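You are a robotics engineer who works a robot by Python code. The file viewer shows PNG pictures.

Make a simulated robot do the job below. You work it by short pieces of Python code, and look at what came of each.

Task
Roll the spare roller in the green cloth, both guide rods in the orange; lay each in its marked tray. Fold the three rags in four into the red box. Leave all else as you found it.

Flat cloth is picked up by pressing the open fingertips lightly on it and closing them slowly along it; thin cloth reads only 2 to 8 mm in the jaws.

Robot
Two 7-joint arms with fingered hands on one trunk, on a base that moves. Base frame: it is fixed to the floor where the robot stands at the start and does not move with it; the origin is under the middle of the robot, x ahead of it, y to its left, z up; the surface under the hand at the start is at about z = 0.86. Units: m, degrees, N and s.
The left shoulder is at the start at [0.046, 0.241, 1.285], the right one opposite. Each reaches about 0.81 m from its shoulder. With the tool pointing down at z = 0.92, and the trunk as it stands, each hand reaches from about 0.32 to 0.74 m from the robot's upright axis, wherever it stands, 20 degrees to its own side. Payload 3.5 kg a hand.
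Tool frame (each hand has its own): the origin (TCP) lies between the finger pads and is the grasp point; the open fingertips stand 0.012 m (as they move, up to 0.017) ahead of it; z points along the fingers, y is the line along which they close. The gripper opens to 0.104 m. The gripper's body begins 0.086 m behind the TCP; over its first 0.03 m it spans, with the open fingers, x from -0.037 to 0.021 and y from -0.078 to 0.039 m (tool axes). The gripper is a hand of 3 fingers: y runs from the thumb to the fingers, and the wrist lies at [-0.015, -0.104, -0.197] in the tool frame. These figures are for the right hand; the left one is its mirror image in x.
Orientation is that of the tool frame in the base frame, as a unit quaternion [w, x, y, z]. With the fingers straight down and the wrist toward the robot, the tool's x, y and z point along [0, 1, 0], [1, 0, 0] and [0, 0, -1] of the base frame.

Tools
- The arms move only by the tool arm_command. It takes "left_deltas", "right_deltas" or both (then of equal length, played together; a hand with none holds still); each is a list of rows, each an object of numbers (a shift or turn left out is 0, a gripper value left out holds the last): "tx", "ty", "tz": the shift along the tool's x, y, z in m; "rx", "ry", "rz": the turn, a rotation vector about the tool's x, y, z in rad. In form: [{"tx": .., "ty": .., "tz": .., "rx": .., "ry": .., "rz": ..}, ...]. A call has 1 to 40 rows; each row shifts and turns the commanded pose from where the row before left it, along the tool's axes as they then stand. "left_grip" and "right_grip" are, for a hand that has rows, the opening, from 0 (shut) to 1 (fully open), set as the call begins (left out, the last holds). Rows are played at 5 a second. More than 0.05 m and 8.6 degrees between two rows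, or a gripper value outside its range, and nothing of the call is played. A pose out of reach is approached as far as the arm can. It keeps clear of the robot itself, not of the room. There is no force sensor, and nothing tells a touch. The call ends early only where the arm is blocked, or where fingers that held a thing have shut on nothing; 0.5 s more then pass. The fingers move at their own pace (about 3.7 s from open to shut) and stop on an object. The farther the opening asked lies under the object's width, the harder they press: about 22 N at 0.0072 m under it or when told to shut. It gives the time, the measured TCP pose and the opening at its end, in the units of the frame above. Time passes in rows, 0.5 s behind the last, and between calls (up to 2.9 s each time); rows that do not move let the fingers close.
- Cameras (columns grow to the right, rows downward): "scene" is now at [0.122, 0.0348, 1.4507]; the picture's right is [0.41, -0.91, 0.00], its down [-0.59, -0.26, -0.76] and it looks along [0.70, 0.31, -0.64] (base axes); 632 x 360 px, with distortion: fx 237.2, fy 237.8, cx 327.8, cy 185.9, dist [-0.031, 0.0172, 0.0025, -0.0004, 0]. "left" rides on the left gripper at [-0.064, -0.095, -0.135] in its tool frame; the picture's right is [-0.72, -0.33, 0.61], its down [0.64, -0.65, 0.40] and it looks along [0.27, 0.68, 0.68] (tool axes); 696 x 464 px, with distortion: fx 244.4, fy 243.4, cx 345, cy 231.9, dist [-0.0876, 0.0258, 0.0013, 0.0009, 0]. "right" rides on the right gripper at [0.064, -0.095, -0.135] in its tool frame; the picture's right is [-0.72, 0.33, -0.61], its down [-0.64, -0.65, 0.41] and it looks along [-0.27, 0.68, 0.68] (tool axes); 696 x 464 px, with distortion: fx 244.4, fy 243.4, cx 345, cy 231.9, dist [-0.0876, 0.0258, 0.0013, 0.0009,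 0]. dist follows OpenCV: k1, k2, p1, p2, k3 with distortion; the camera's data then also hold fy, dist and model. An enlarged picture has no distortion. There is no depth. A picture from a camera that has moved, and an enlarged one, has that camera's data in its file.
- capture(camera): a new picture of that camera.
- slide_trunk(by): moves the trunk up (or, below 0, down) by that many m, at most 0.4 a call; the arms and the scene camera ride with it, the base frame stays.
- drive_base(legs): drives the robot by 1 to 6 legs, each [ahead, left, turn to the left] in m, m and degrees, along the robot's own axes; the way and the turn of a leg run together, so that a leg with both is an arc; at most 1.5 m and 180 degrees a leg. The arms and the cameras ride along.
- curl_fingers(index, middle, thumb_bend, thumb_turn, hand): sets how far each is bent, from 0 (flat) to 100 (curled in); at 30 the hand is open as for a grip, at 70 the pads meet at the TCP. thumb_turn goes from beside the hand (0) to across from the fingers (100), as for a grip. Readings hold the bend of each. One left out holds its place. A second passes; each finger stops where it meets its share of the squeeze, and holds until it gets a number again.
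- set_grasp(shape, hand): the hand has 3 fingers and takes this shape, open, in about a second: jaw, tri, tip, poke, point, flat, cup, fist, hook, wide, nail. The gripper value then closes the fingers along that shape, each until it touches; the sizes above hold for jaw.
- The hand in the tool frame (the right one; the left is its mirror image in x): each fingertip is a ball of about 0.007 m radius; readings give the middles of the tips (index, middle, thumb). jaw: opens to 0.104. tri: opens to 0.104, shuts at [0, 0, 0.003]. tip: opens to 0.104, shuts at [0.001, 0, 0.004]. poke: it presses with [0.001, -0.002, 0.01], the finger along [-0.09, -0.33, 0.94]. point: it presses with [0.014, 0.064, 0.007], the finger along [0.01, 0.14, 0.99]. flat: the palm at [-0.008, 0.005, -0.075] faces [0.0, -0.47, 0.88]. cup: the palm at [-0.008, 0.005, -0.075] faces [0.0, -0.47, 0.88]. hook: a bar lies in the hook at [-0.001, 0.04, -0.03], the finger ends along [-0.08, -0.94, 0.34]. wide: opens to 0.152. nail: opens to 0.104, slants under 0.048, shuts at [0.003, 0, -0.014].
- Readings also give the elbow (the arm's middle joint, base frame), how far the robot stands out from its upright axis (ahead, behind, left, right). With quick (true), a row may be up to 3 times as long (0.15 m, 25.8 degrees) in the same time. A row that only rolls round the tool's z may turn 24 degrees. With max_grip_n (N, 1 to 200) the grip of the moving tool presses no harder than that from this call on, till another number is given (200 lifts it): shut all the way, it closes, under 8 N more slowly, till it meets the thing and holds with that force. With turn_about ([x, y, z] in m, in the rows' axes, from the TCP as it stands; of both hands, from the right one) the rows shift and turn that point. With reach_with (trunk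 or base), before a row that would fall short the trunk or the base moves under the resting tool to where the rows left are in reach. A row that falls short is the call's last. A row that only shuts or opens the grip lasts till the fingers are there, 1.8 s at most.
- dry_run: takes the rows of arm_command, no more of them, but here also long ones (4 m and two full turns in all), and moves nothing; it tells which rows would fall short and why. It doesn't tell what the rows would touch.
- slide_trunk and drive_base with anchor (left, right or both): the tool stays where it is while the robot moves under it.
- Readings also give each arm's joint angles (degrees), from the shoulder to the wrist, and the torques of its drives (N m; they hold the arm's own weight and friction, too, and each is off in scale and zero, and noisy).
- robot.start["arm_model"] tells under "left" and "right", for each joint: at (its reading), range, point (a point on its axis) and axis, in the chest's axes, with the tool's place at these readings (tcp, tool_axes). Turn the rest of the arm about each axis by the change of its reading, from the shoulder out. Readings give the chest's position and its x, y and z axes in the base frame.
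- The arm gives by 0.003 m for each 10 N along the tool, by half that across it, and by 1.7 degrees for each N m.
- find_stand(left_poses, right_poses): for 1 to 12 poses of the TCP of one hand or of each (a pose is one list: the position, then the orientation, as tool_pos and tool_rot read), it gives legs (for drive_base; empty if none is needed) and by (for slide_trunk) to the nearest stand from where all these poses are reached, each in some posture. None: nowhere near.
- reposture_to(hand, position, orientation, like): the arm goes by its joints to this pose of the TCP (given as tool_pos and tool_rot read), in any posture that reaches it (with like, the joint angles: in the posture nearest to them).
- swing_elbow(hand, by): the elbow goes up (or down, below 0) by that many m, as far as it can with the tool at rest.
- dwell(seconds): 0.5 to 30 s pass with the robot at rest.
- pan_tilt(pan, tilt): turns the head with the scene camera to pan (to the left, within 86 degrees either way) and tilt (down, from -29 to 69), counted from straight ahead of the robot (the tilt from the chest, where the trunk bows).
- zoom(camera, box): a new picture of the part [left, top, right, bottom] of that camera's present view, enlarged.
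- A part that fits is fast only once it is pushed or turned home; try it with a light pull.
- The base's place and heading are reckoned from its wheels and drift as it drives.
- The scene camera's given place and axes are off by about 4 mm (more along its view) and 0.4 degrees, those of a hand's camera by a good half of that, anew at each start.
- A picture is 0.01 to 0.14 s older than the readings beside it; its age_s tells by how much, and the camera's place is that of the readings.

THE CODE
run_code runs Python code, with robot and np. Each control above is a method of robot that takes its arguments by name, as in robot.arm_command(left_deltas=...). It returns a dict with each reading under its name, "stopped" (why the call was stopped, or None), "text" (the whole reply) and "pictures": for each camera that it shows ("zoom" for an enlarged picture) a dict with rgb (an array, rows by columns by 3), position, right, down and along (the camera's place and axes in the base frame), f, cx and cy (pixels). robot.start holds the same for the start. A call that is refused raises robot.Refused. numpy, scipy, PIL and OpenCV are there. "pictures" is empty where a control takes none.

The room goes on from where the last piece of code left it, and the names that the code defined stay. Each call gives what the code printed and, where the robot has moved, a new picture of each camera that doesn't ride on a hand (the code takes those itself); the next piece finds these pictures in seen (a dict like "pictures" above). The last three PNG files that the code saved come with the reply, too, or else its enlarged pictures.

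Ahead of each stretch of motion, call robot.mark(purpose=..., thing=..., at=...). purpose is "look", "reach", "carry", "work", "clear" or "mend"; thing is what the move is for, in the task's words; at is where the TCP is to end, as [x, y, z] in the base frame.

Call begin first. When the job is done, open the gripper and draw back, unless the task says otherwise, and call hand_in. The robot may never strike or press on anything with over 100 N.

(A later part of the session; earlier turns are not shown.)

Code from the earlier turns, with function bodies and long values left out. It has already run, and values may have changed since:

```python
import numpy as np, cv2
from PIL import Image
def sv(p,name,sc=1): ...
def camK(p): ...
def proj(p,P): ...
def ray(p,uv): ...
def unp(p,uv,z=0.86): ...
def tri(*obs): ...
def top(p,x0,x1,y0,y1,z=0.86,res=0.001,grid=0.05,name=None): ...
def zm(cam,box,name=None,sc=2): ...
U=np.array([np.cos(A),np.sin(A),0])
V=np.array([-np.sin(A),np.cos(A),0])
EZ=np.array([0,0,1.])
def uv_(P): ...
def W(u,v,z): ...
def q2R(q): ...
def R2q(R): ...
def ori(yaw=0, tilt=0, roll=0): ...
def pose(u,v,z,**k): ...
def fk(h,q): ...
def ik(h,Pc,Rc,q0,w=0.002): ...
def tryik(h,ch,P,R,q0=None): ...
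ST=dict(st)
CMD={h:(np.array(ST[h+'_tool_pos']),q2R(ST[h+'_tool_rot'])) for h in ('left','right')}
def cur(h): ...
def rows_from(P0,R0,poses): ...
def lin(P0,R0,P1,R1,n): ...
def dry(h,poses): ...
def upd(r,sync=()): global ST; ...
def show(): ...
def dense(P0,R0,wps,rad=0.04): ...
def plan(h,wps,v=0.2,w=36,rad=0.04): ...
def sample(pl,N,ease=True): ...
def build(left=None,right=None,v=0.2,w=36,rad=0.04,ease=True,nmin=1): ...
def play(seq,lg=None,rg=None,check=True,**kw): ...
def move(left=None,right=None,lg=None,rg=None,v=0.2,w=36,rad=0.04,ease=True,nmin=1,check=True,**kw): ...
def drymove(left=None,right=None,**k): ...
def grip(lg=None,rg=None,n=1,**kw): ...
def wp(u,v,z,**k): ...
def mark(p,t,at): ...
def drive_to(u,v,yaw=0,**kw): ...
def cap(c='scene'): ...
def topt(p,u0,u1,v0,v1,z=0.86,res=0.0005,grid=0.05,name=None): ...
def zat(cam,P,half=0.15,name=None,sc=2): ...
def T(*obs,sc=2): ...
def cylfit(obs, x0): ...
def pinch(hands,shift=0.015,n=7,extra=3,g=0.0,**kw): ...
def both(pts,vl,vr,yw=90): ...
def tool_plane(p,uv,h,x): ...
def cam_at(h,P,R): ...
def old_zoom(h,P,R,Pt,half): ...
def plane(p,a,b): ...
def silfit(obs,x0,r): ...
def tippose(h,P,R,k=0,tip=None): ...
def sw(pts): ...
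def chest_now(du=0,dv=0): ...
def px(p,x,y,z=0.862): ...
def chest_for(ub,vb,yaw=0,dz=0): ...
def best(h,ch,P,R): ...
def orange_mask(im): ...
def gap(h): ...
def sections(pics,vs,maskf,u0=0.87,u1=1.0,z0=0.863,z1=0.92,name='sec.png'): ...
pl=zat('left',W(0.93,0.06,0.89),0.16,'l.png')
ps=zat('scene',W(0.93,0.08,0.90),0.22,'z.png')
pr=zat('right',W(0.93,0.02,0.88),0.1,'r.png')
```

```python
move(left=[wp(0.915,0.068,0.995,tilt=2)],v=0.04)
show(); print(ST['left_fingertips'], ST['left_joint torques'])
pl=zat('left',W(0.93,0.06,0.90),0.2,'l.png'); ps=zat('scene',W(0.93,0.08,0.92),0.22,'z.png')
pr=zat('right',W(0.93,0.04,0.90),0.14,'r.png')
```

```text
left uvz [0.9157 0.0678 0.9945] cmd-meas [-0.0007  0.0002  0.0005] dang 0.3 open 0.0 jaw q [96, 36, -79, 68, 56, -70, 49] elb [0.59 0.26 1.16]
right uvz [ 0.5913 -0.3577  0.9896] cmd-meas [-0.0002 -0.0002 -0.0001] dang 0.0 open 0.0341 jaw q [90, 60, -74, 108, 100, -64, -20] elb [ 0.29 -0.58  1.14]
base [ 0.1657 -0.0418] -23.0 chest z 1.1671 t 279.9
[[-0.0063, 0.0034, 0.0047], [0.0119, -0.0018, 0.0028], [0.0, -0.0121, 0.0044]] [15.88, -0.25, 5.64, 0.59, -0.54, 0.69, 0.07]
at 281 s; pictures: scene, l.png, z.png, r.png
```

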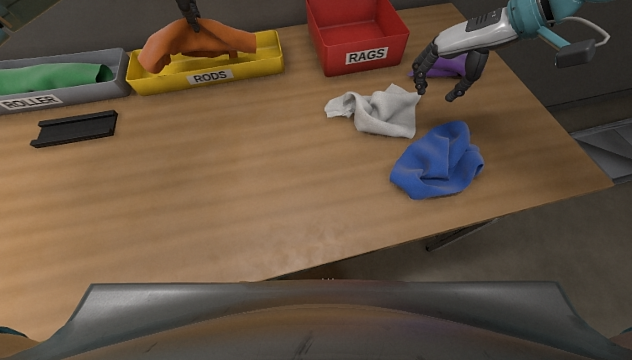

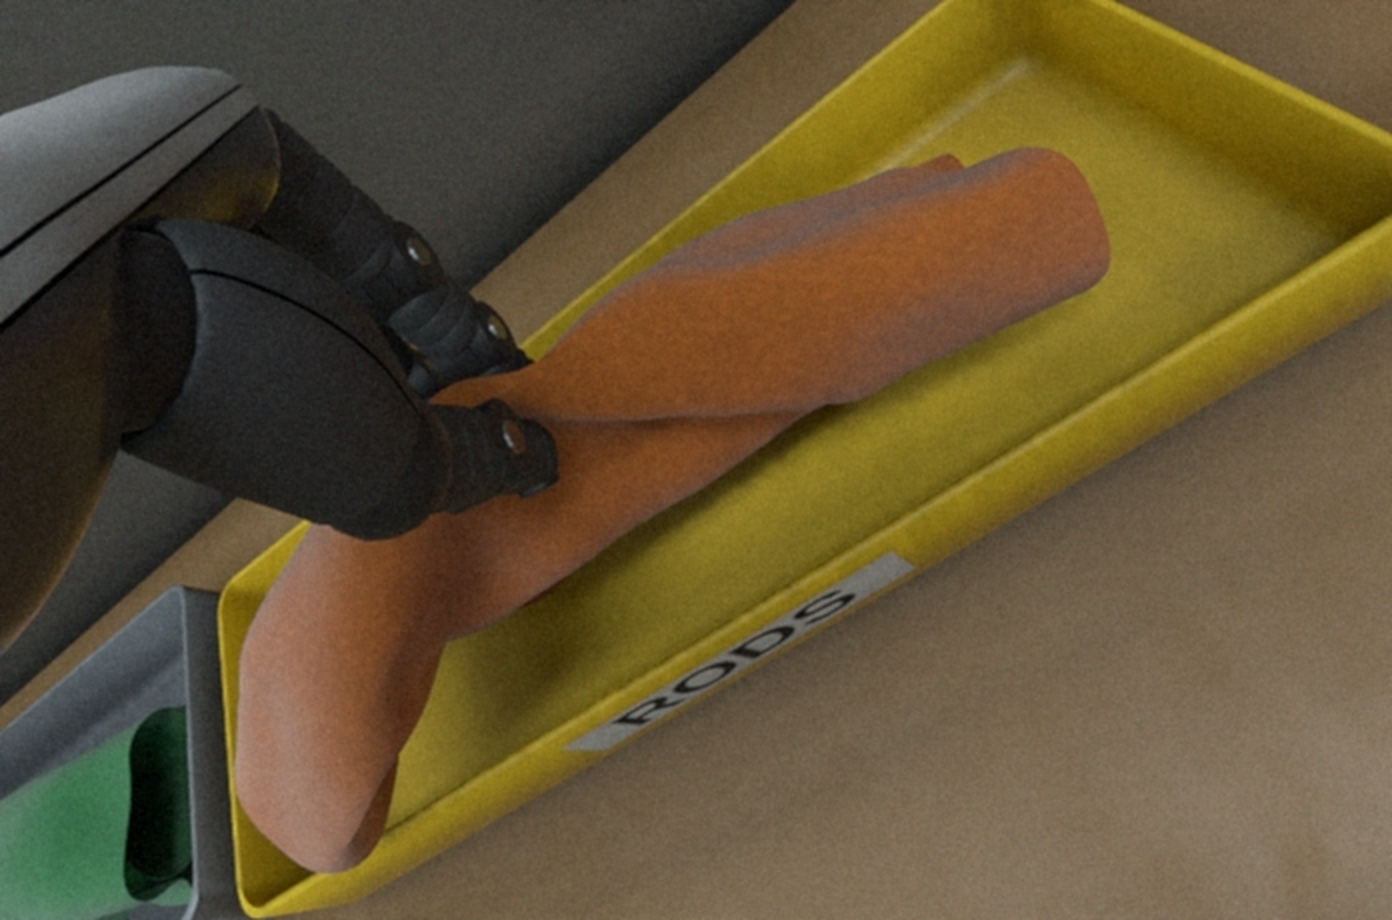

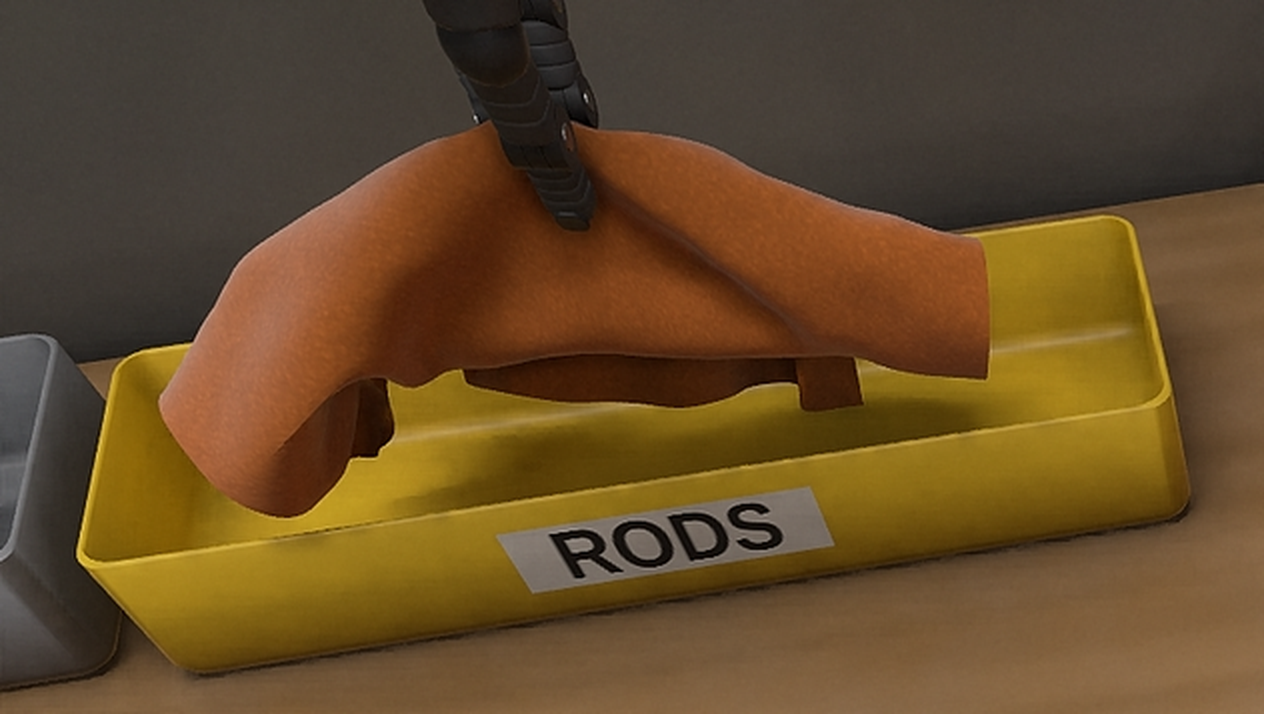

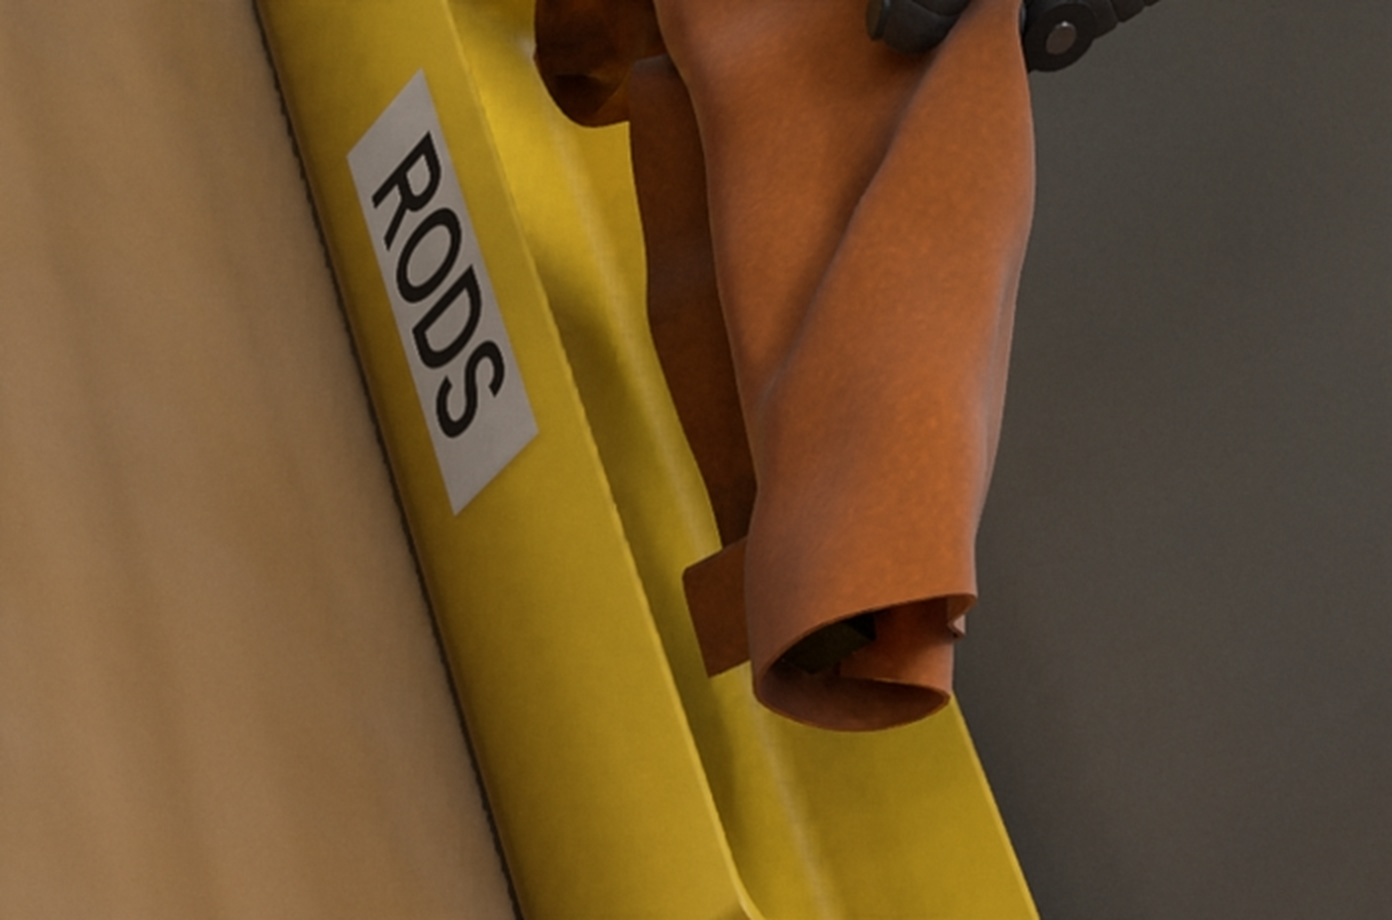

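```python
mark('mend','guide rods in the orange cloth',W(0.69,0.075,0.908))
kw=dict(left=[wp(0.88,0.07,1.012,tilt=2),wp(0.80,0.075,1.005),wp(0.765,0.078,0.935),wp(0.70,0.08,0.922),wp(0.69,0.08,0.910)])
print(drymove(**kw))
move(**kw,v=0.13,rad=0.03)
show(); print(ST['left_fingertips'])
pl=zat('left',W(0.70,0.08,0.88),0.2,'l.png'); ps=zat('scene',W(0.70,0.08,0.88),0.22,'z.png')
pr=zat('right',W(0.70,0.04,0.88),0.1,'r.png')
```

```text
every row is in reach
left fingertips at the last pose, as now bent (base frame): [[0.696, -0.036, 0.906], [0.695, -0.017, 0.907], [0.682, -0.028, 0.906]]
left uvz [0.6899 0.0798 0.9114] cmd-meas [ 0.0001  0.0002 -0.0014] dang 0.1 open 0.0 jaw q [83, 60, -84, 129, 42, -85, 85] elb [0.53 0.37 1.12]
right uvz [ 0.5911 -0.3578  0.9894] cmd-meas [ 0.     -0.0001  0.0001] dang 0.0 open 0.0341 jaw q [90, 60, -74, 108, 100, -64, -20] elb [ 0.29 -0.58  1.14]
base [ 0.1657 -0.0418] -23.0 chest z 1.1685 t 283.8
[[-0.0063, 0.0034, 0.0047], [0.0119, -0.0018, 0.0028], [0.0, -0.0121, 0.0044]]
at 284 s; pictures: scene, l.png, z.png, r.png
```

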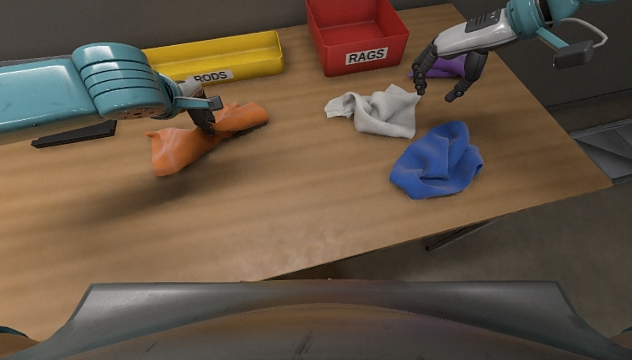

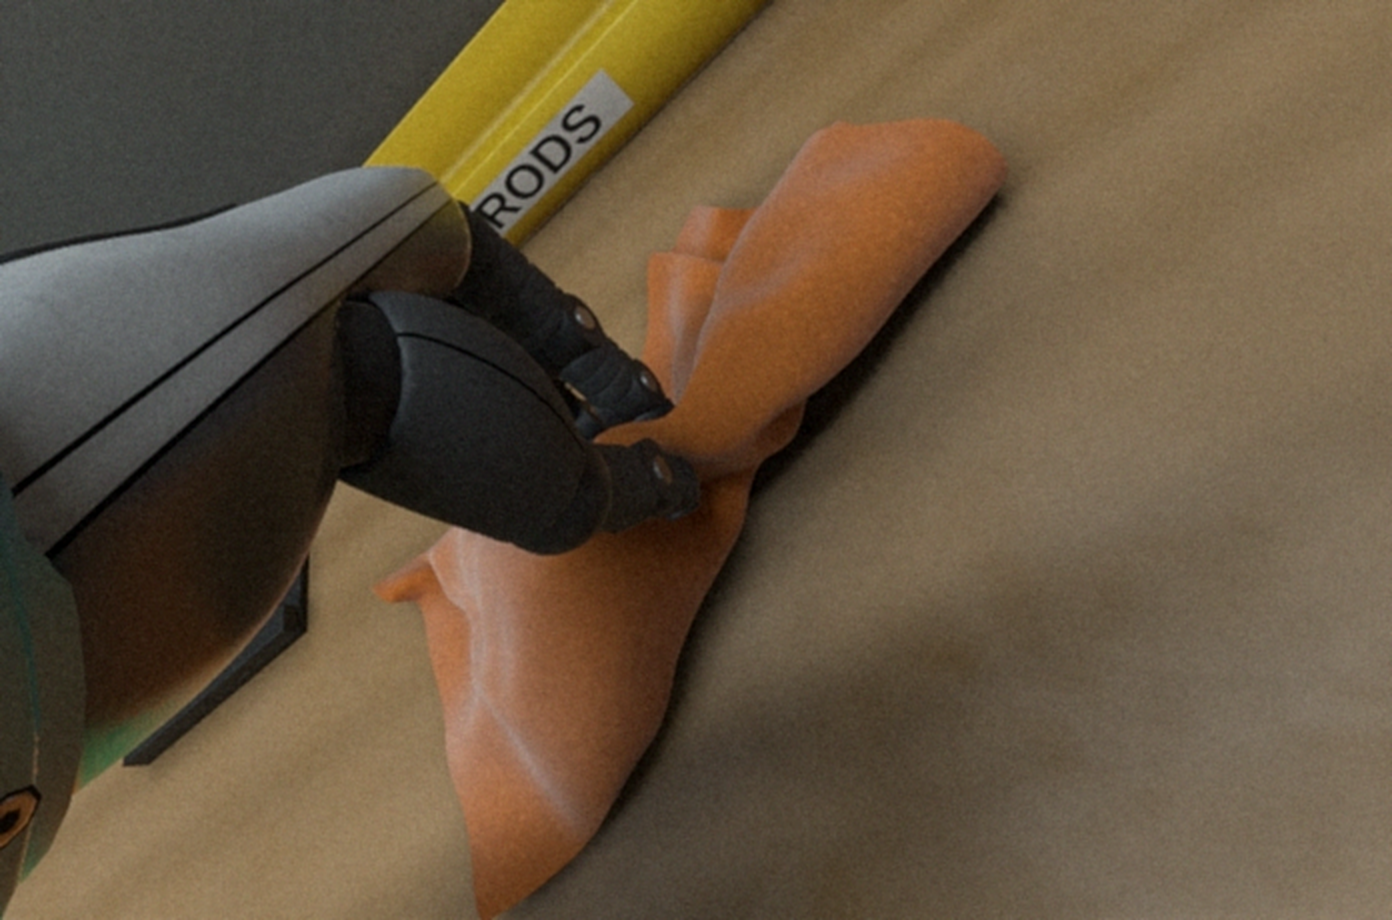

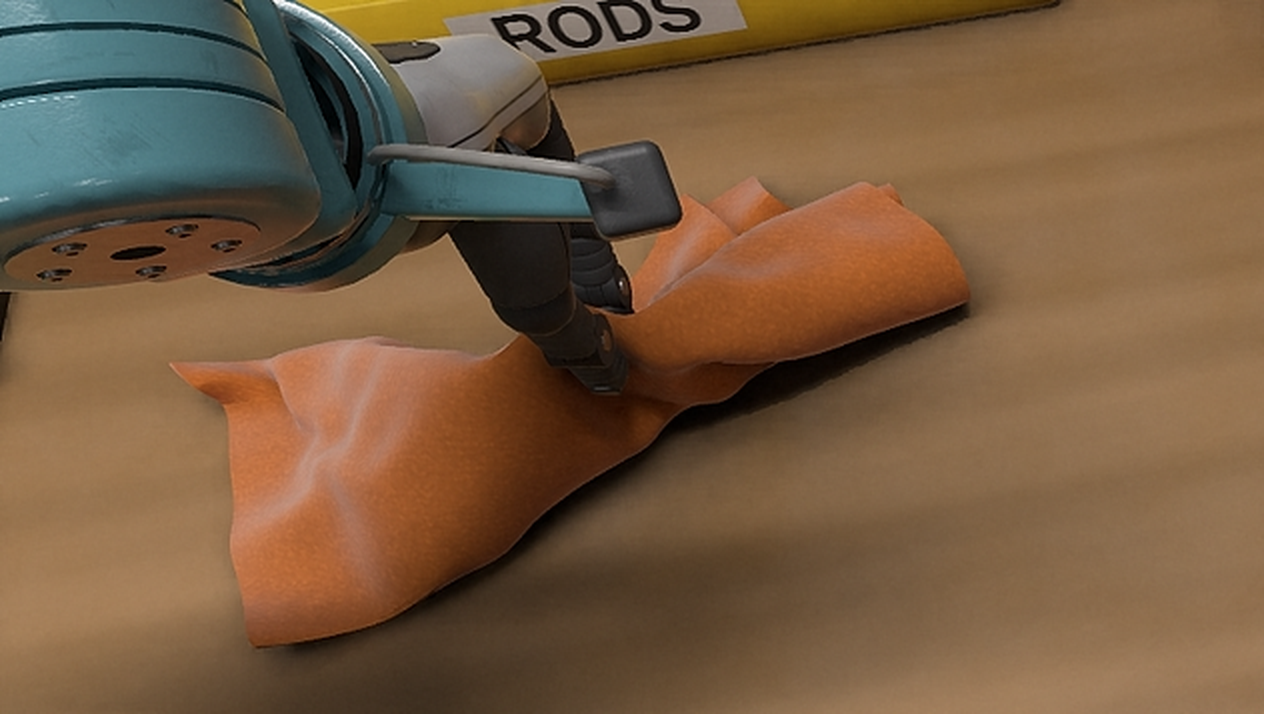

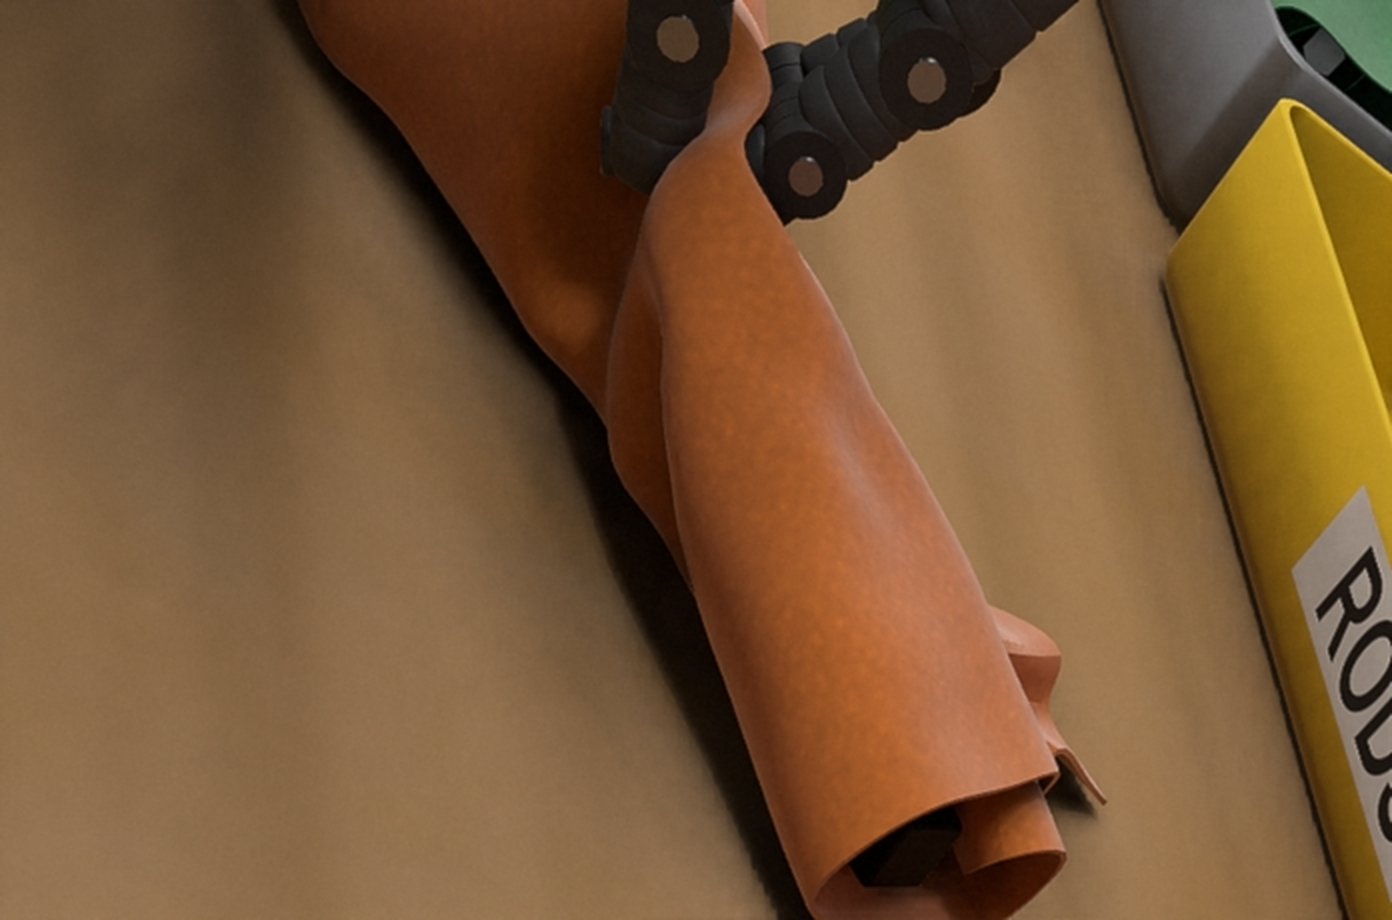

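```python
grip(lg=0.035/0.104,n=1)
move(left=[wp(0.692,0.085,0.945),wp(0.70,0.19,0.975,yaw=-50)],v=0.2,w=40)
drive_to(0.168,0.08,0,anchor='left')
show()
ps=zat('scene',W(0.71,0.08,0.87),0.22,'z.png')
topt(ps,0.58,0.84,-0.12,0.28,0.865,0.0004,name='top.png')
pl=zat('left',W(0.72,0.17,0.87),0.1,'l.png')
```

```text
left uvz [0.7004 0.1926 0.9754] cmd-meas [0. 0. 0.] dang 0.0 open 0.0354 jaw q [93, 43, -81, 105, 80, -60, 13] elb [0.48 0.51 1.14]
right uvz [ 0.6591 -0.1209  0.9897] cmd-meas [0. 0. 0.] dang 0.0 open 0.0341 jaw q [90, 60, -74, 108, 100, -64, -20] elb [ 0.42 -0.41  1.14]
base [0.1701 0.0808] -8.8 chest z 1.1669 t 291.0
at 291 s; pictures: scene, z.png, top.png, l.png
```

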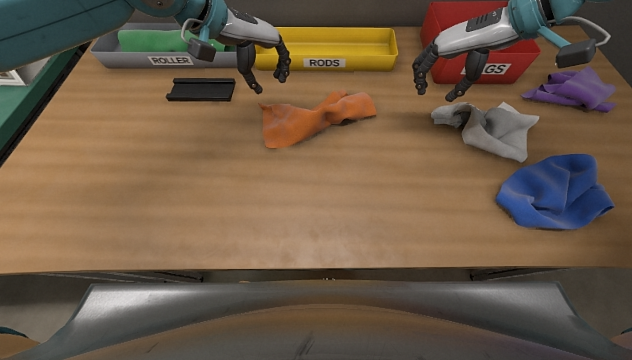

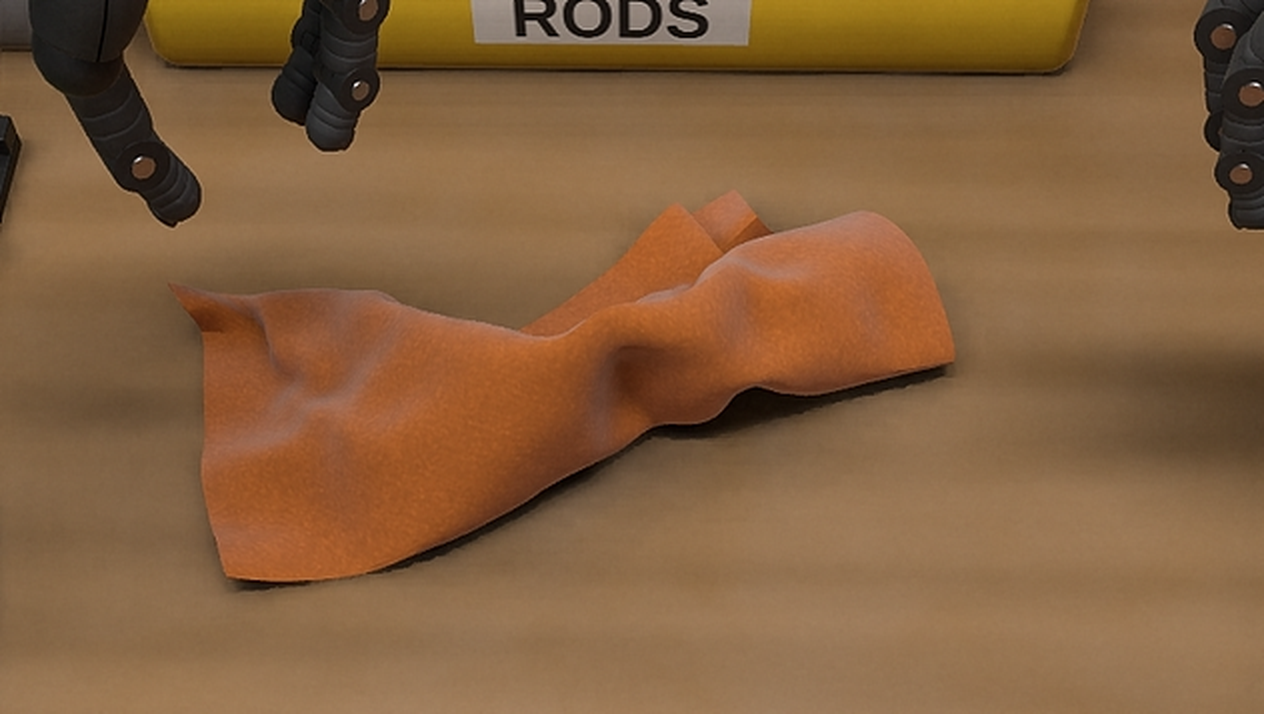

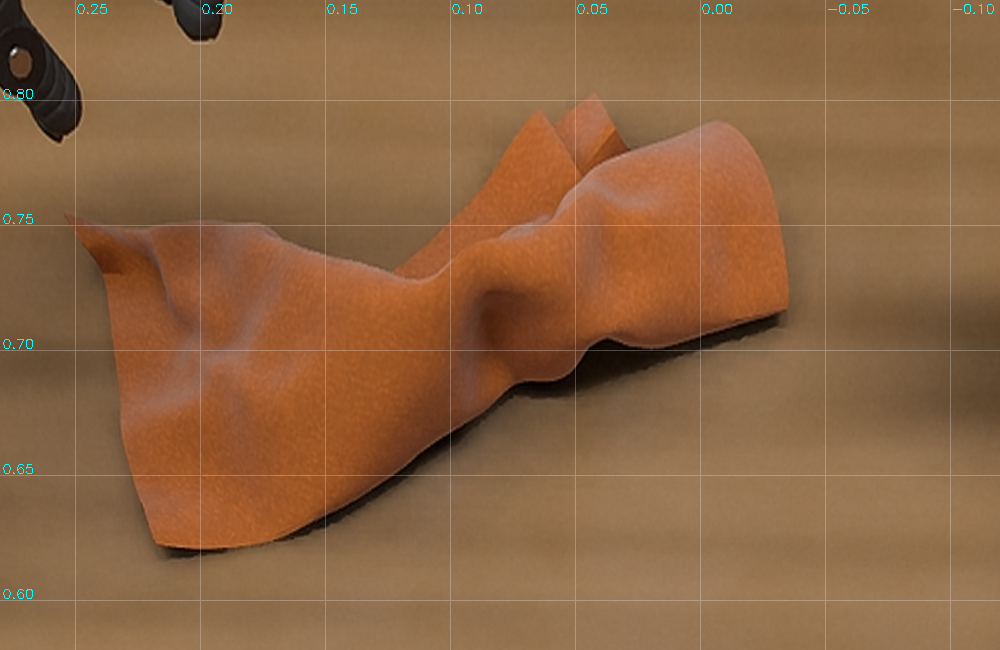

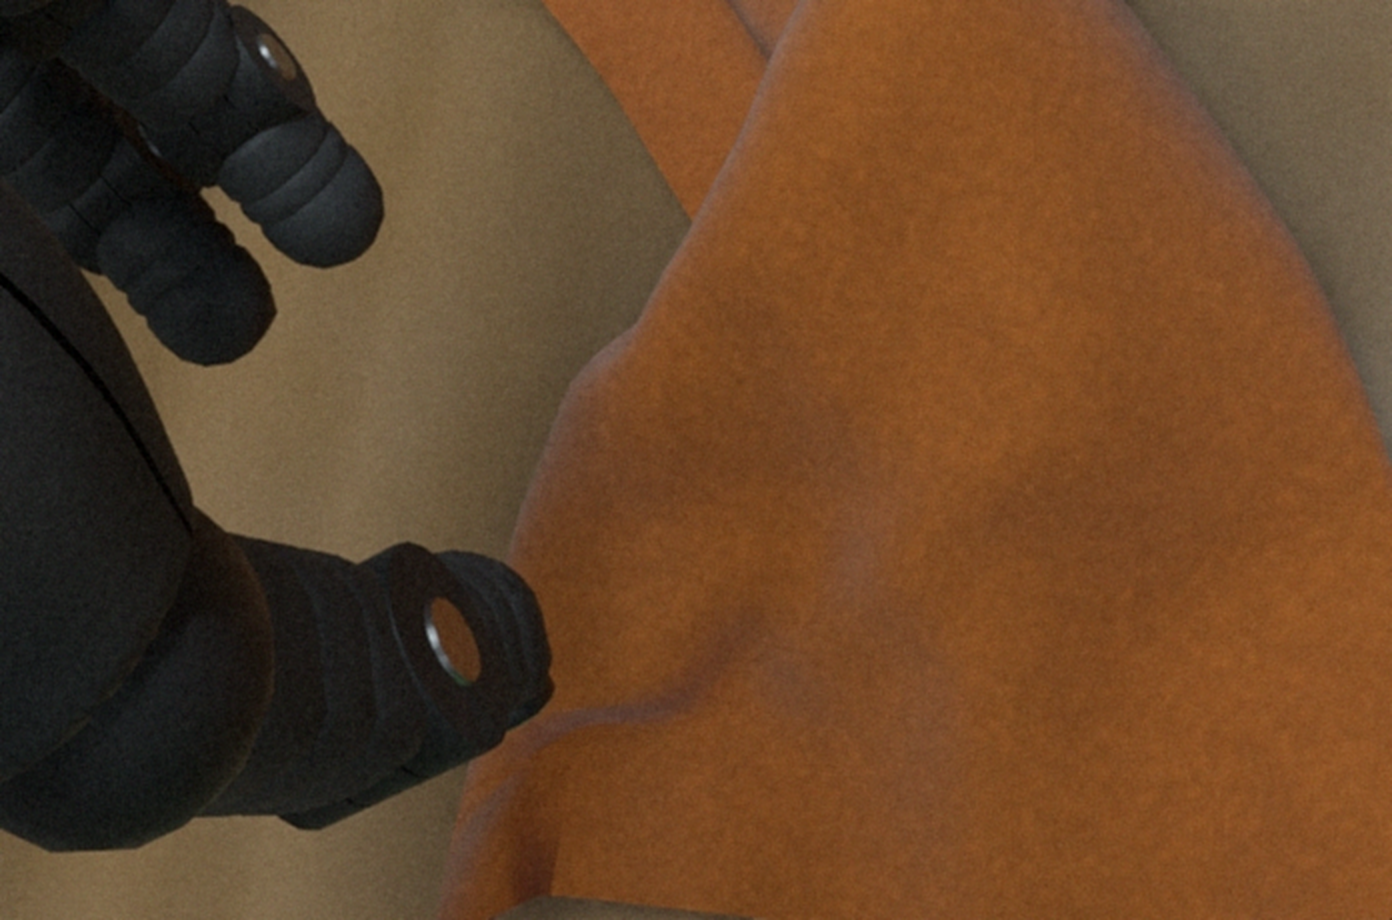

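```python
mark('mend','orange cloth',W(0.735,0.222,0.872))
kw=dict(left=[wp(0.733,0.218,0.915,yaw=-90)],right=[wp(0.74,-0.01,0.95,yaw=78),wp(0.783,0.05,0.92,yaw=80)])
print(drymove(**kw))
move(**kw,rg=0.032/0.104,w=40)
show()
pl=zat('left',W(0.735,0.225,0.87),0.07,'l.png'); pr=zat('right',W(0.78,0.05,0.87),0.07,'r.png')
a=topt(pl,0.68,0.80,0.16,0.28,0.866,0.0002,grid=0.02); b=topt(pr,0.72,0.84,-0.01,0.11,0.866,0.0002,grid=0.02)
Image.fromarray(np.hstack([a[:600],b[:600]])).save('lr.png')
```

```text
every row is in reach
left fingertips at the last pose, as now bent (base frame): [[0.749, 0.077, 0.911], [0.765, 0.074, 0.911], [0.762, 0.127, 0.912]]
right fingertips at the last pose, as now bent (base frame): [[0.784, -0.047, 0.916], [0.8, -0.053, 0.916], [0.773, -0.098, 0.917]]
left uvz [0.7332 0.2189 0.9146] cmd-meas [-0.0002 -0.0009  0.0004] dang 0.2 open 0.0354 jaw q [85, 33, -74, 71, 107, -72, -58] elb [0.51 0.46 1.1 ]
right uvz [0.7831 0.0504 0.9199] cmd-meas [-0.0001 -0.0004  0.0001] dang 0.3 open 0.0304 jaw q [88, 14, -76, 53, 101, -66, -48] elb [ 0.54 -0.2   1.11]
base [0.17   0.0809] -8.8 chest z 1.1678 t 293.2
at 293 s; pictures: scene, l.png, r.png, lr.png
```

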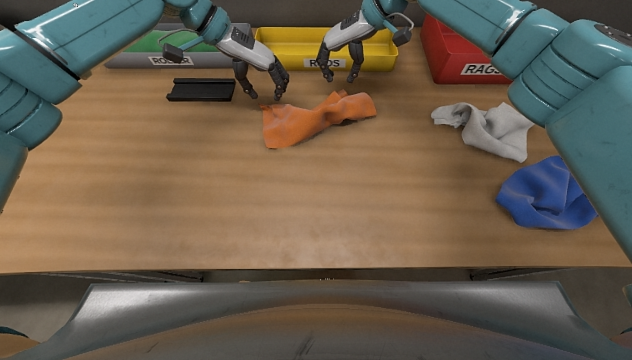

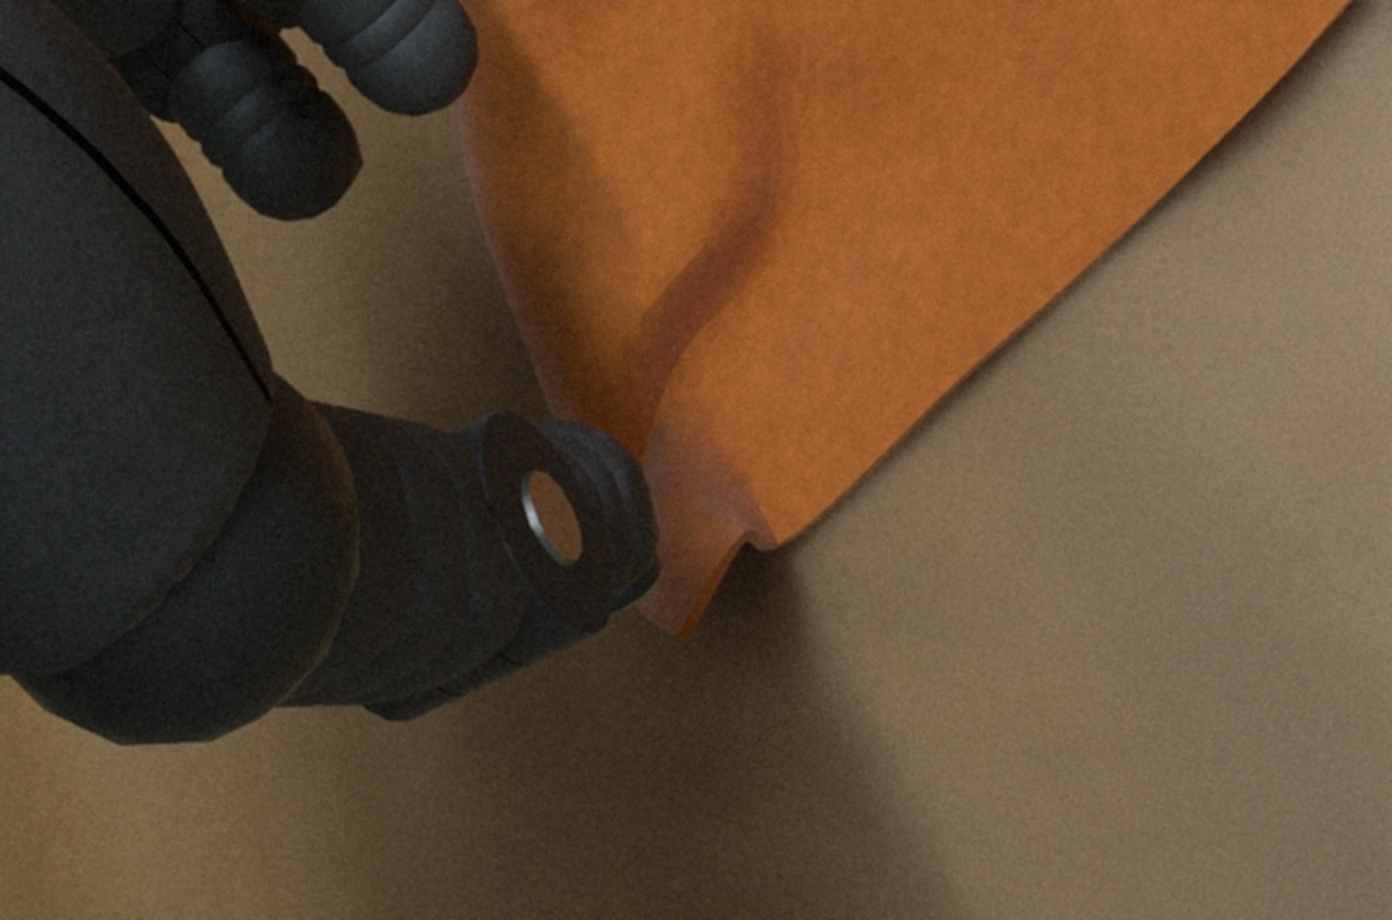

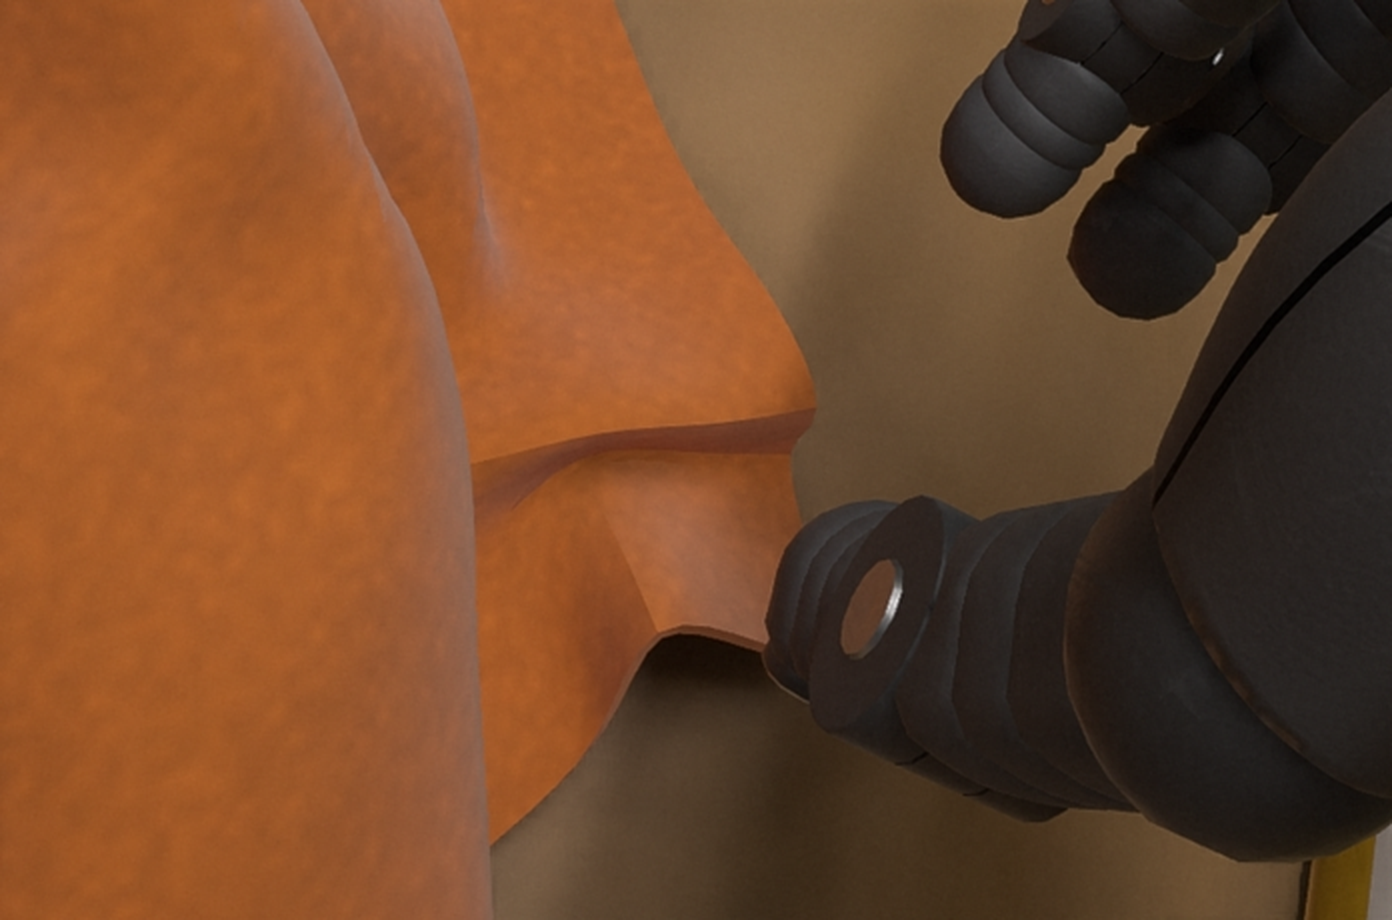

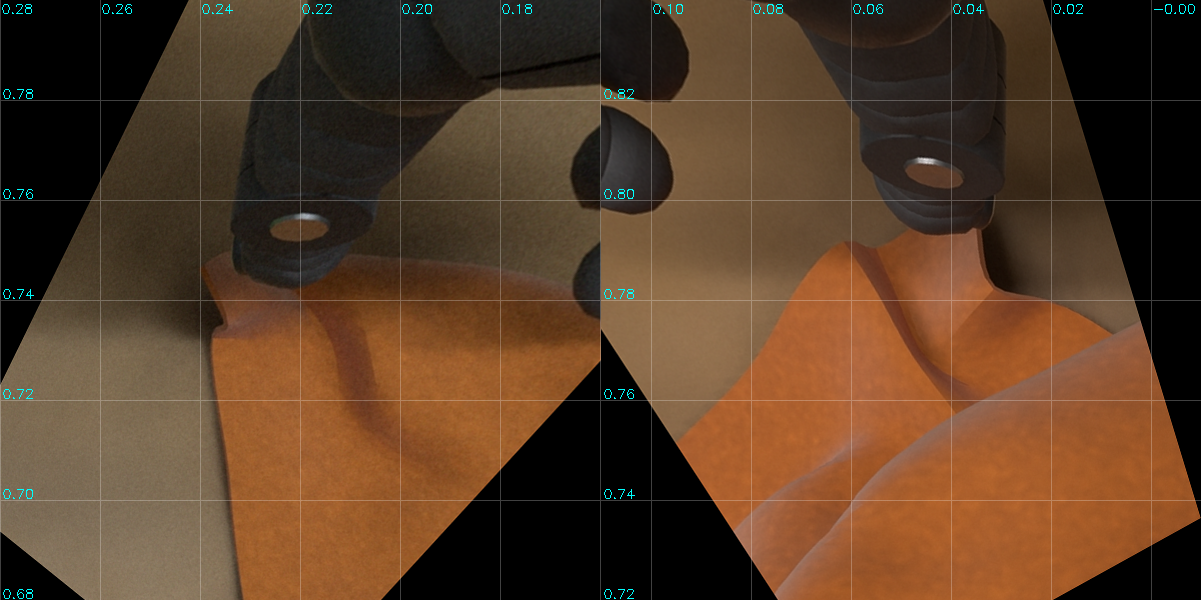

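```python
move(left=[wp(0.730,0.2105,0.885,yaw=-90,tilt=2),wp(0.730,0.2105,0.870,yaw=-90,tilt=2)],right=[wp(0.774,0.051,0.887,yaw=88),wp(0.774,0.051,0.870,yaw=88)],v=0.08,rad=0.01)
show()
pinch(['left','right'],{'left':0.012,'right':0.008},n=6,extra=2)
show(); print(ST['left_fingertips'],ST['right_fingertips'])
move(left=[wp(0.724,0.204,0.91,yaw=-90)],right=[wp(0.764,0.045,0.912,yaw=88)],v=0.08)
show()
ps=zat('scene',W(0.73,0.10,0.89),0.2,'z.png')
pl=zat('left',CMD['left'][0],0.08,'l.png'); pr=zat('right',CMD['right'][0],0.08,'r.png')
```

```text
left uvz [0.7303 0.2109 0.8725] cmd-meas [-0.0003 -0.0004 -0.0025] dang 0.1 open 0.0362 jaw q [80, 32, -76, 70, 108, -67, -62] elb [0.5  0.46 1.08]
right uvz [0.774  0.052  0.8727] cmd-meas [ 0.     -0.001  -0.0027] dang 0.2 open 0.0307 jaw q [84, 10, -75, 45, 102, -68, -61] elb [ 0.54 -0.18  1.09]
base [0.17   0.0809] -8.8 chest z 1.1672 t 294.8
left uvz [0.7295 0.1975 0.873 ] cmd-meas [ 0.0005  0.001  -0.003 ] dang 0.2 open 0.0 jaw q [80, 31, -76, 70, 107, -66, -61] elb [0.51 0.45 1.08]
right uvz [0.7738 0.0598 0.8735] cmd-meas [ 0.0005 -0.0008 -0.0035] dang 0.2 open 0.0 jaw q [84, 9, -74, 44, 102, -68, -61] elb [ 0.54 -0.18  1.09]
base [0.1699 0.0809] -8.8 chest z 1.1671 t 296.9
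[[-0.0062, 0.0024, 0.0044], [0.0133, 0.0003, 0.0038], [0.0005, -0.0109, 0.004]] [[0.0058, 0.0038, 0.0043], [-0.0108, 0.0046, 0.0052], [-0.0008, -0.009, 0.0042]]
left uvz [0.7239 0.2042 0.9099] cmd-meas [ 0.0001 -0.0002  0.0001] dang 0.4 open 0.0 jaw q [84, 33, -75, 74, 106, -70, -56] elb [0.51 0.46 1.1 ]
right uvz [0.7642 0.0457 0.9124] cmd-meas [-0.0002 -0.0007 -0.0004] dang 0.3 open 0.0 jaw q [87, 15, -76, 55, 103, -69, -54] elb [ 0.54 -0.21  1.11]
base [0.17   0.0809] -8.8 chest z 1.1672 t 298.5
at 300 s; pictures: scene, z.png, l.png, r.png
```

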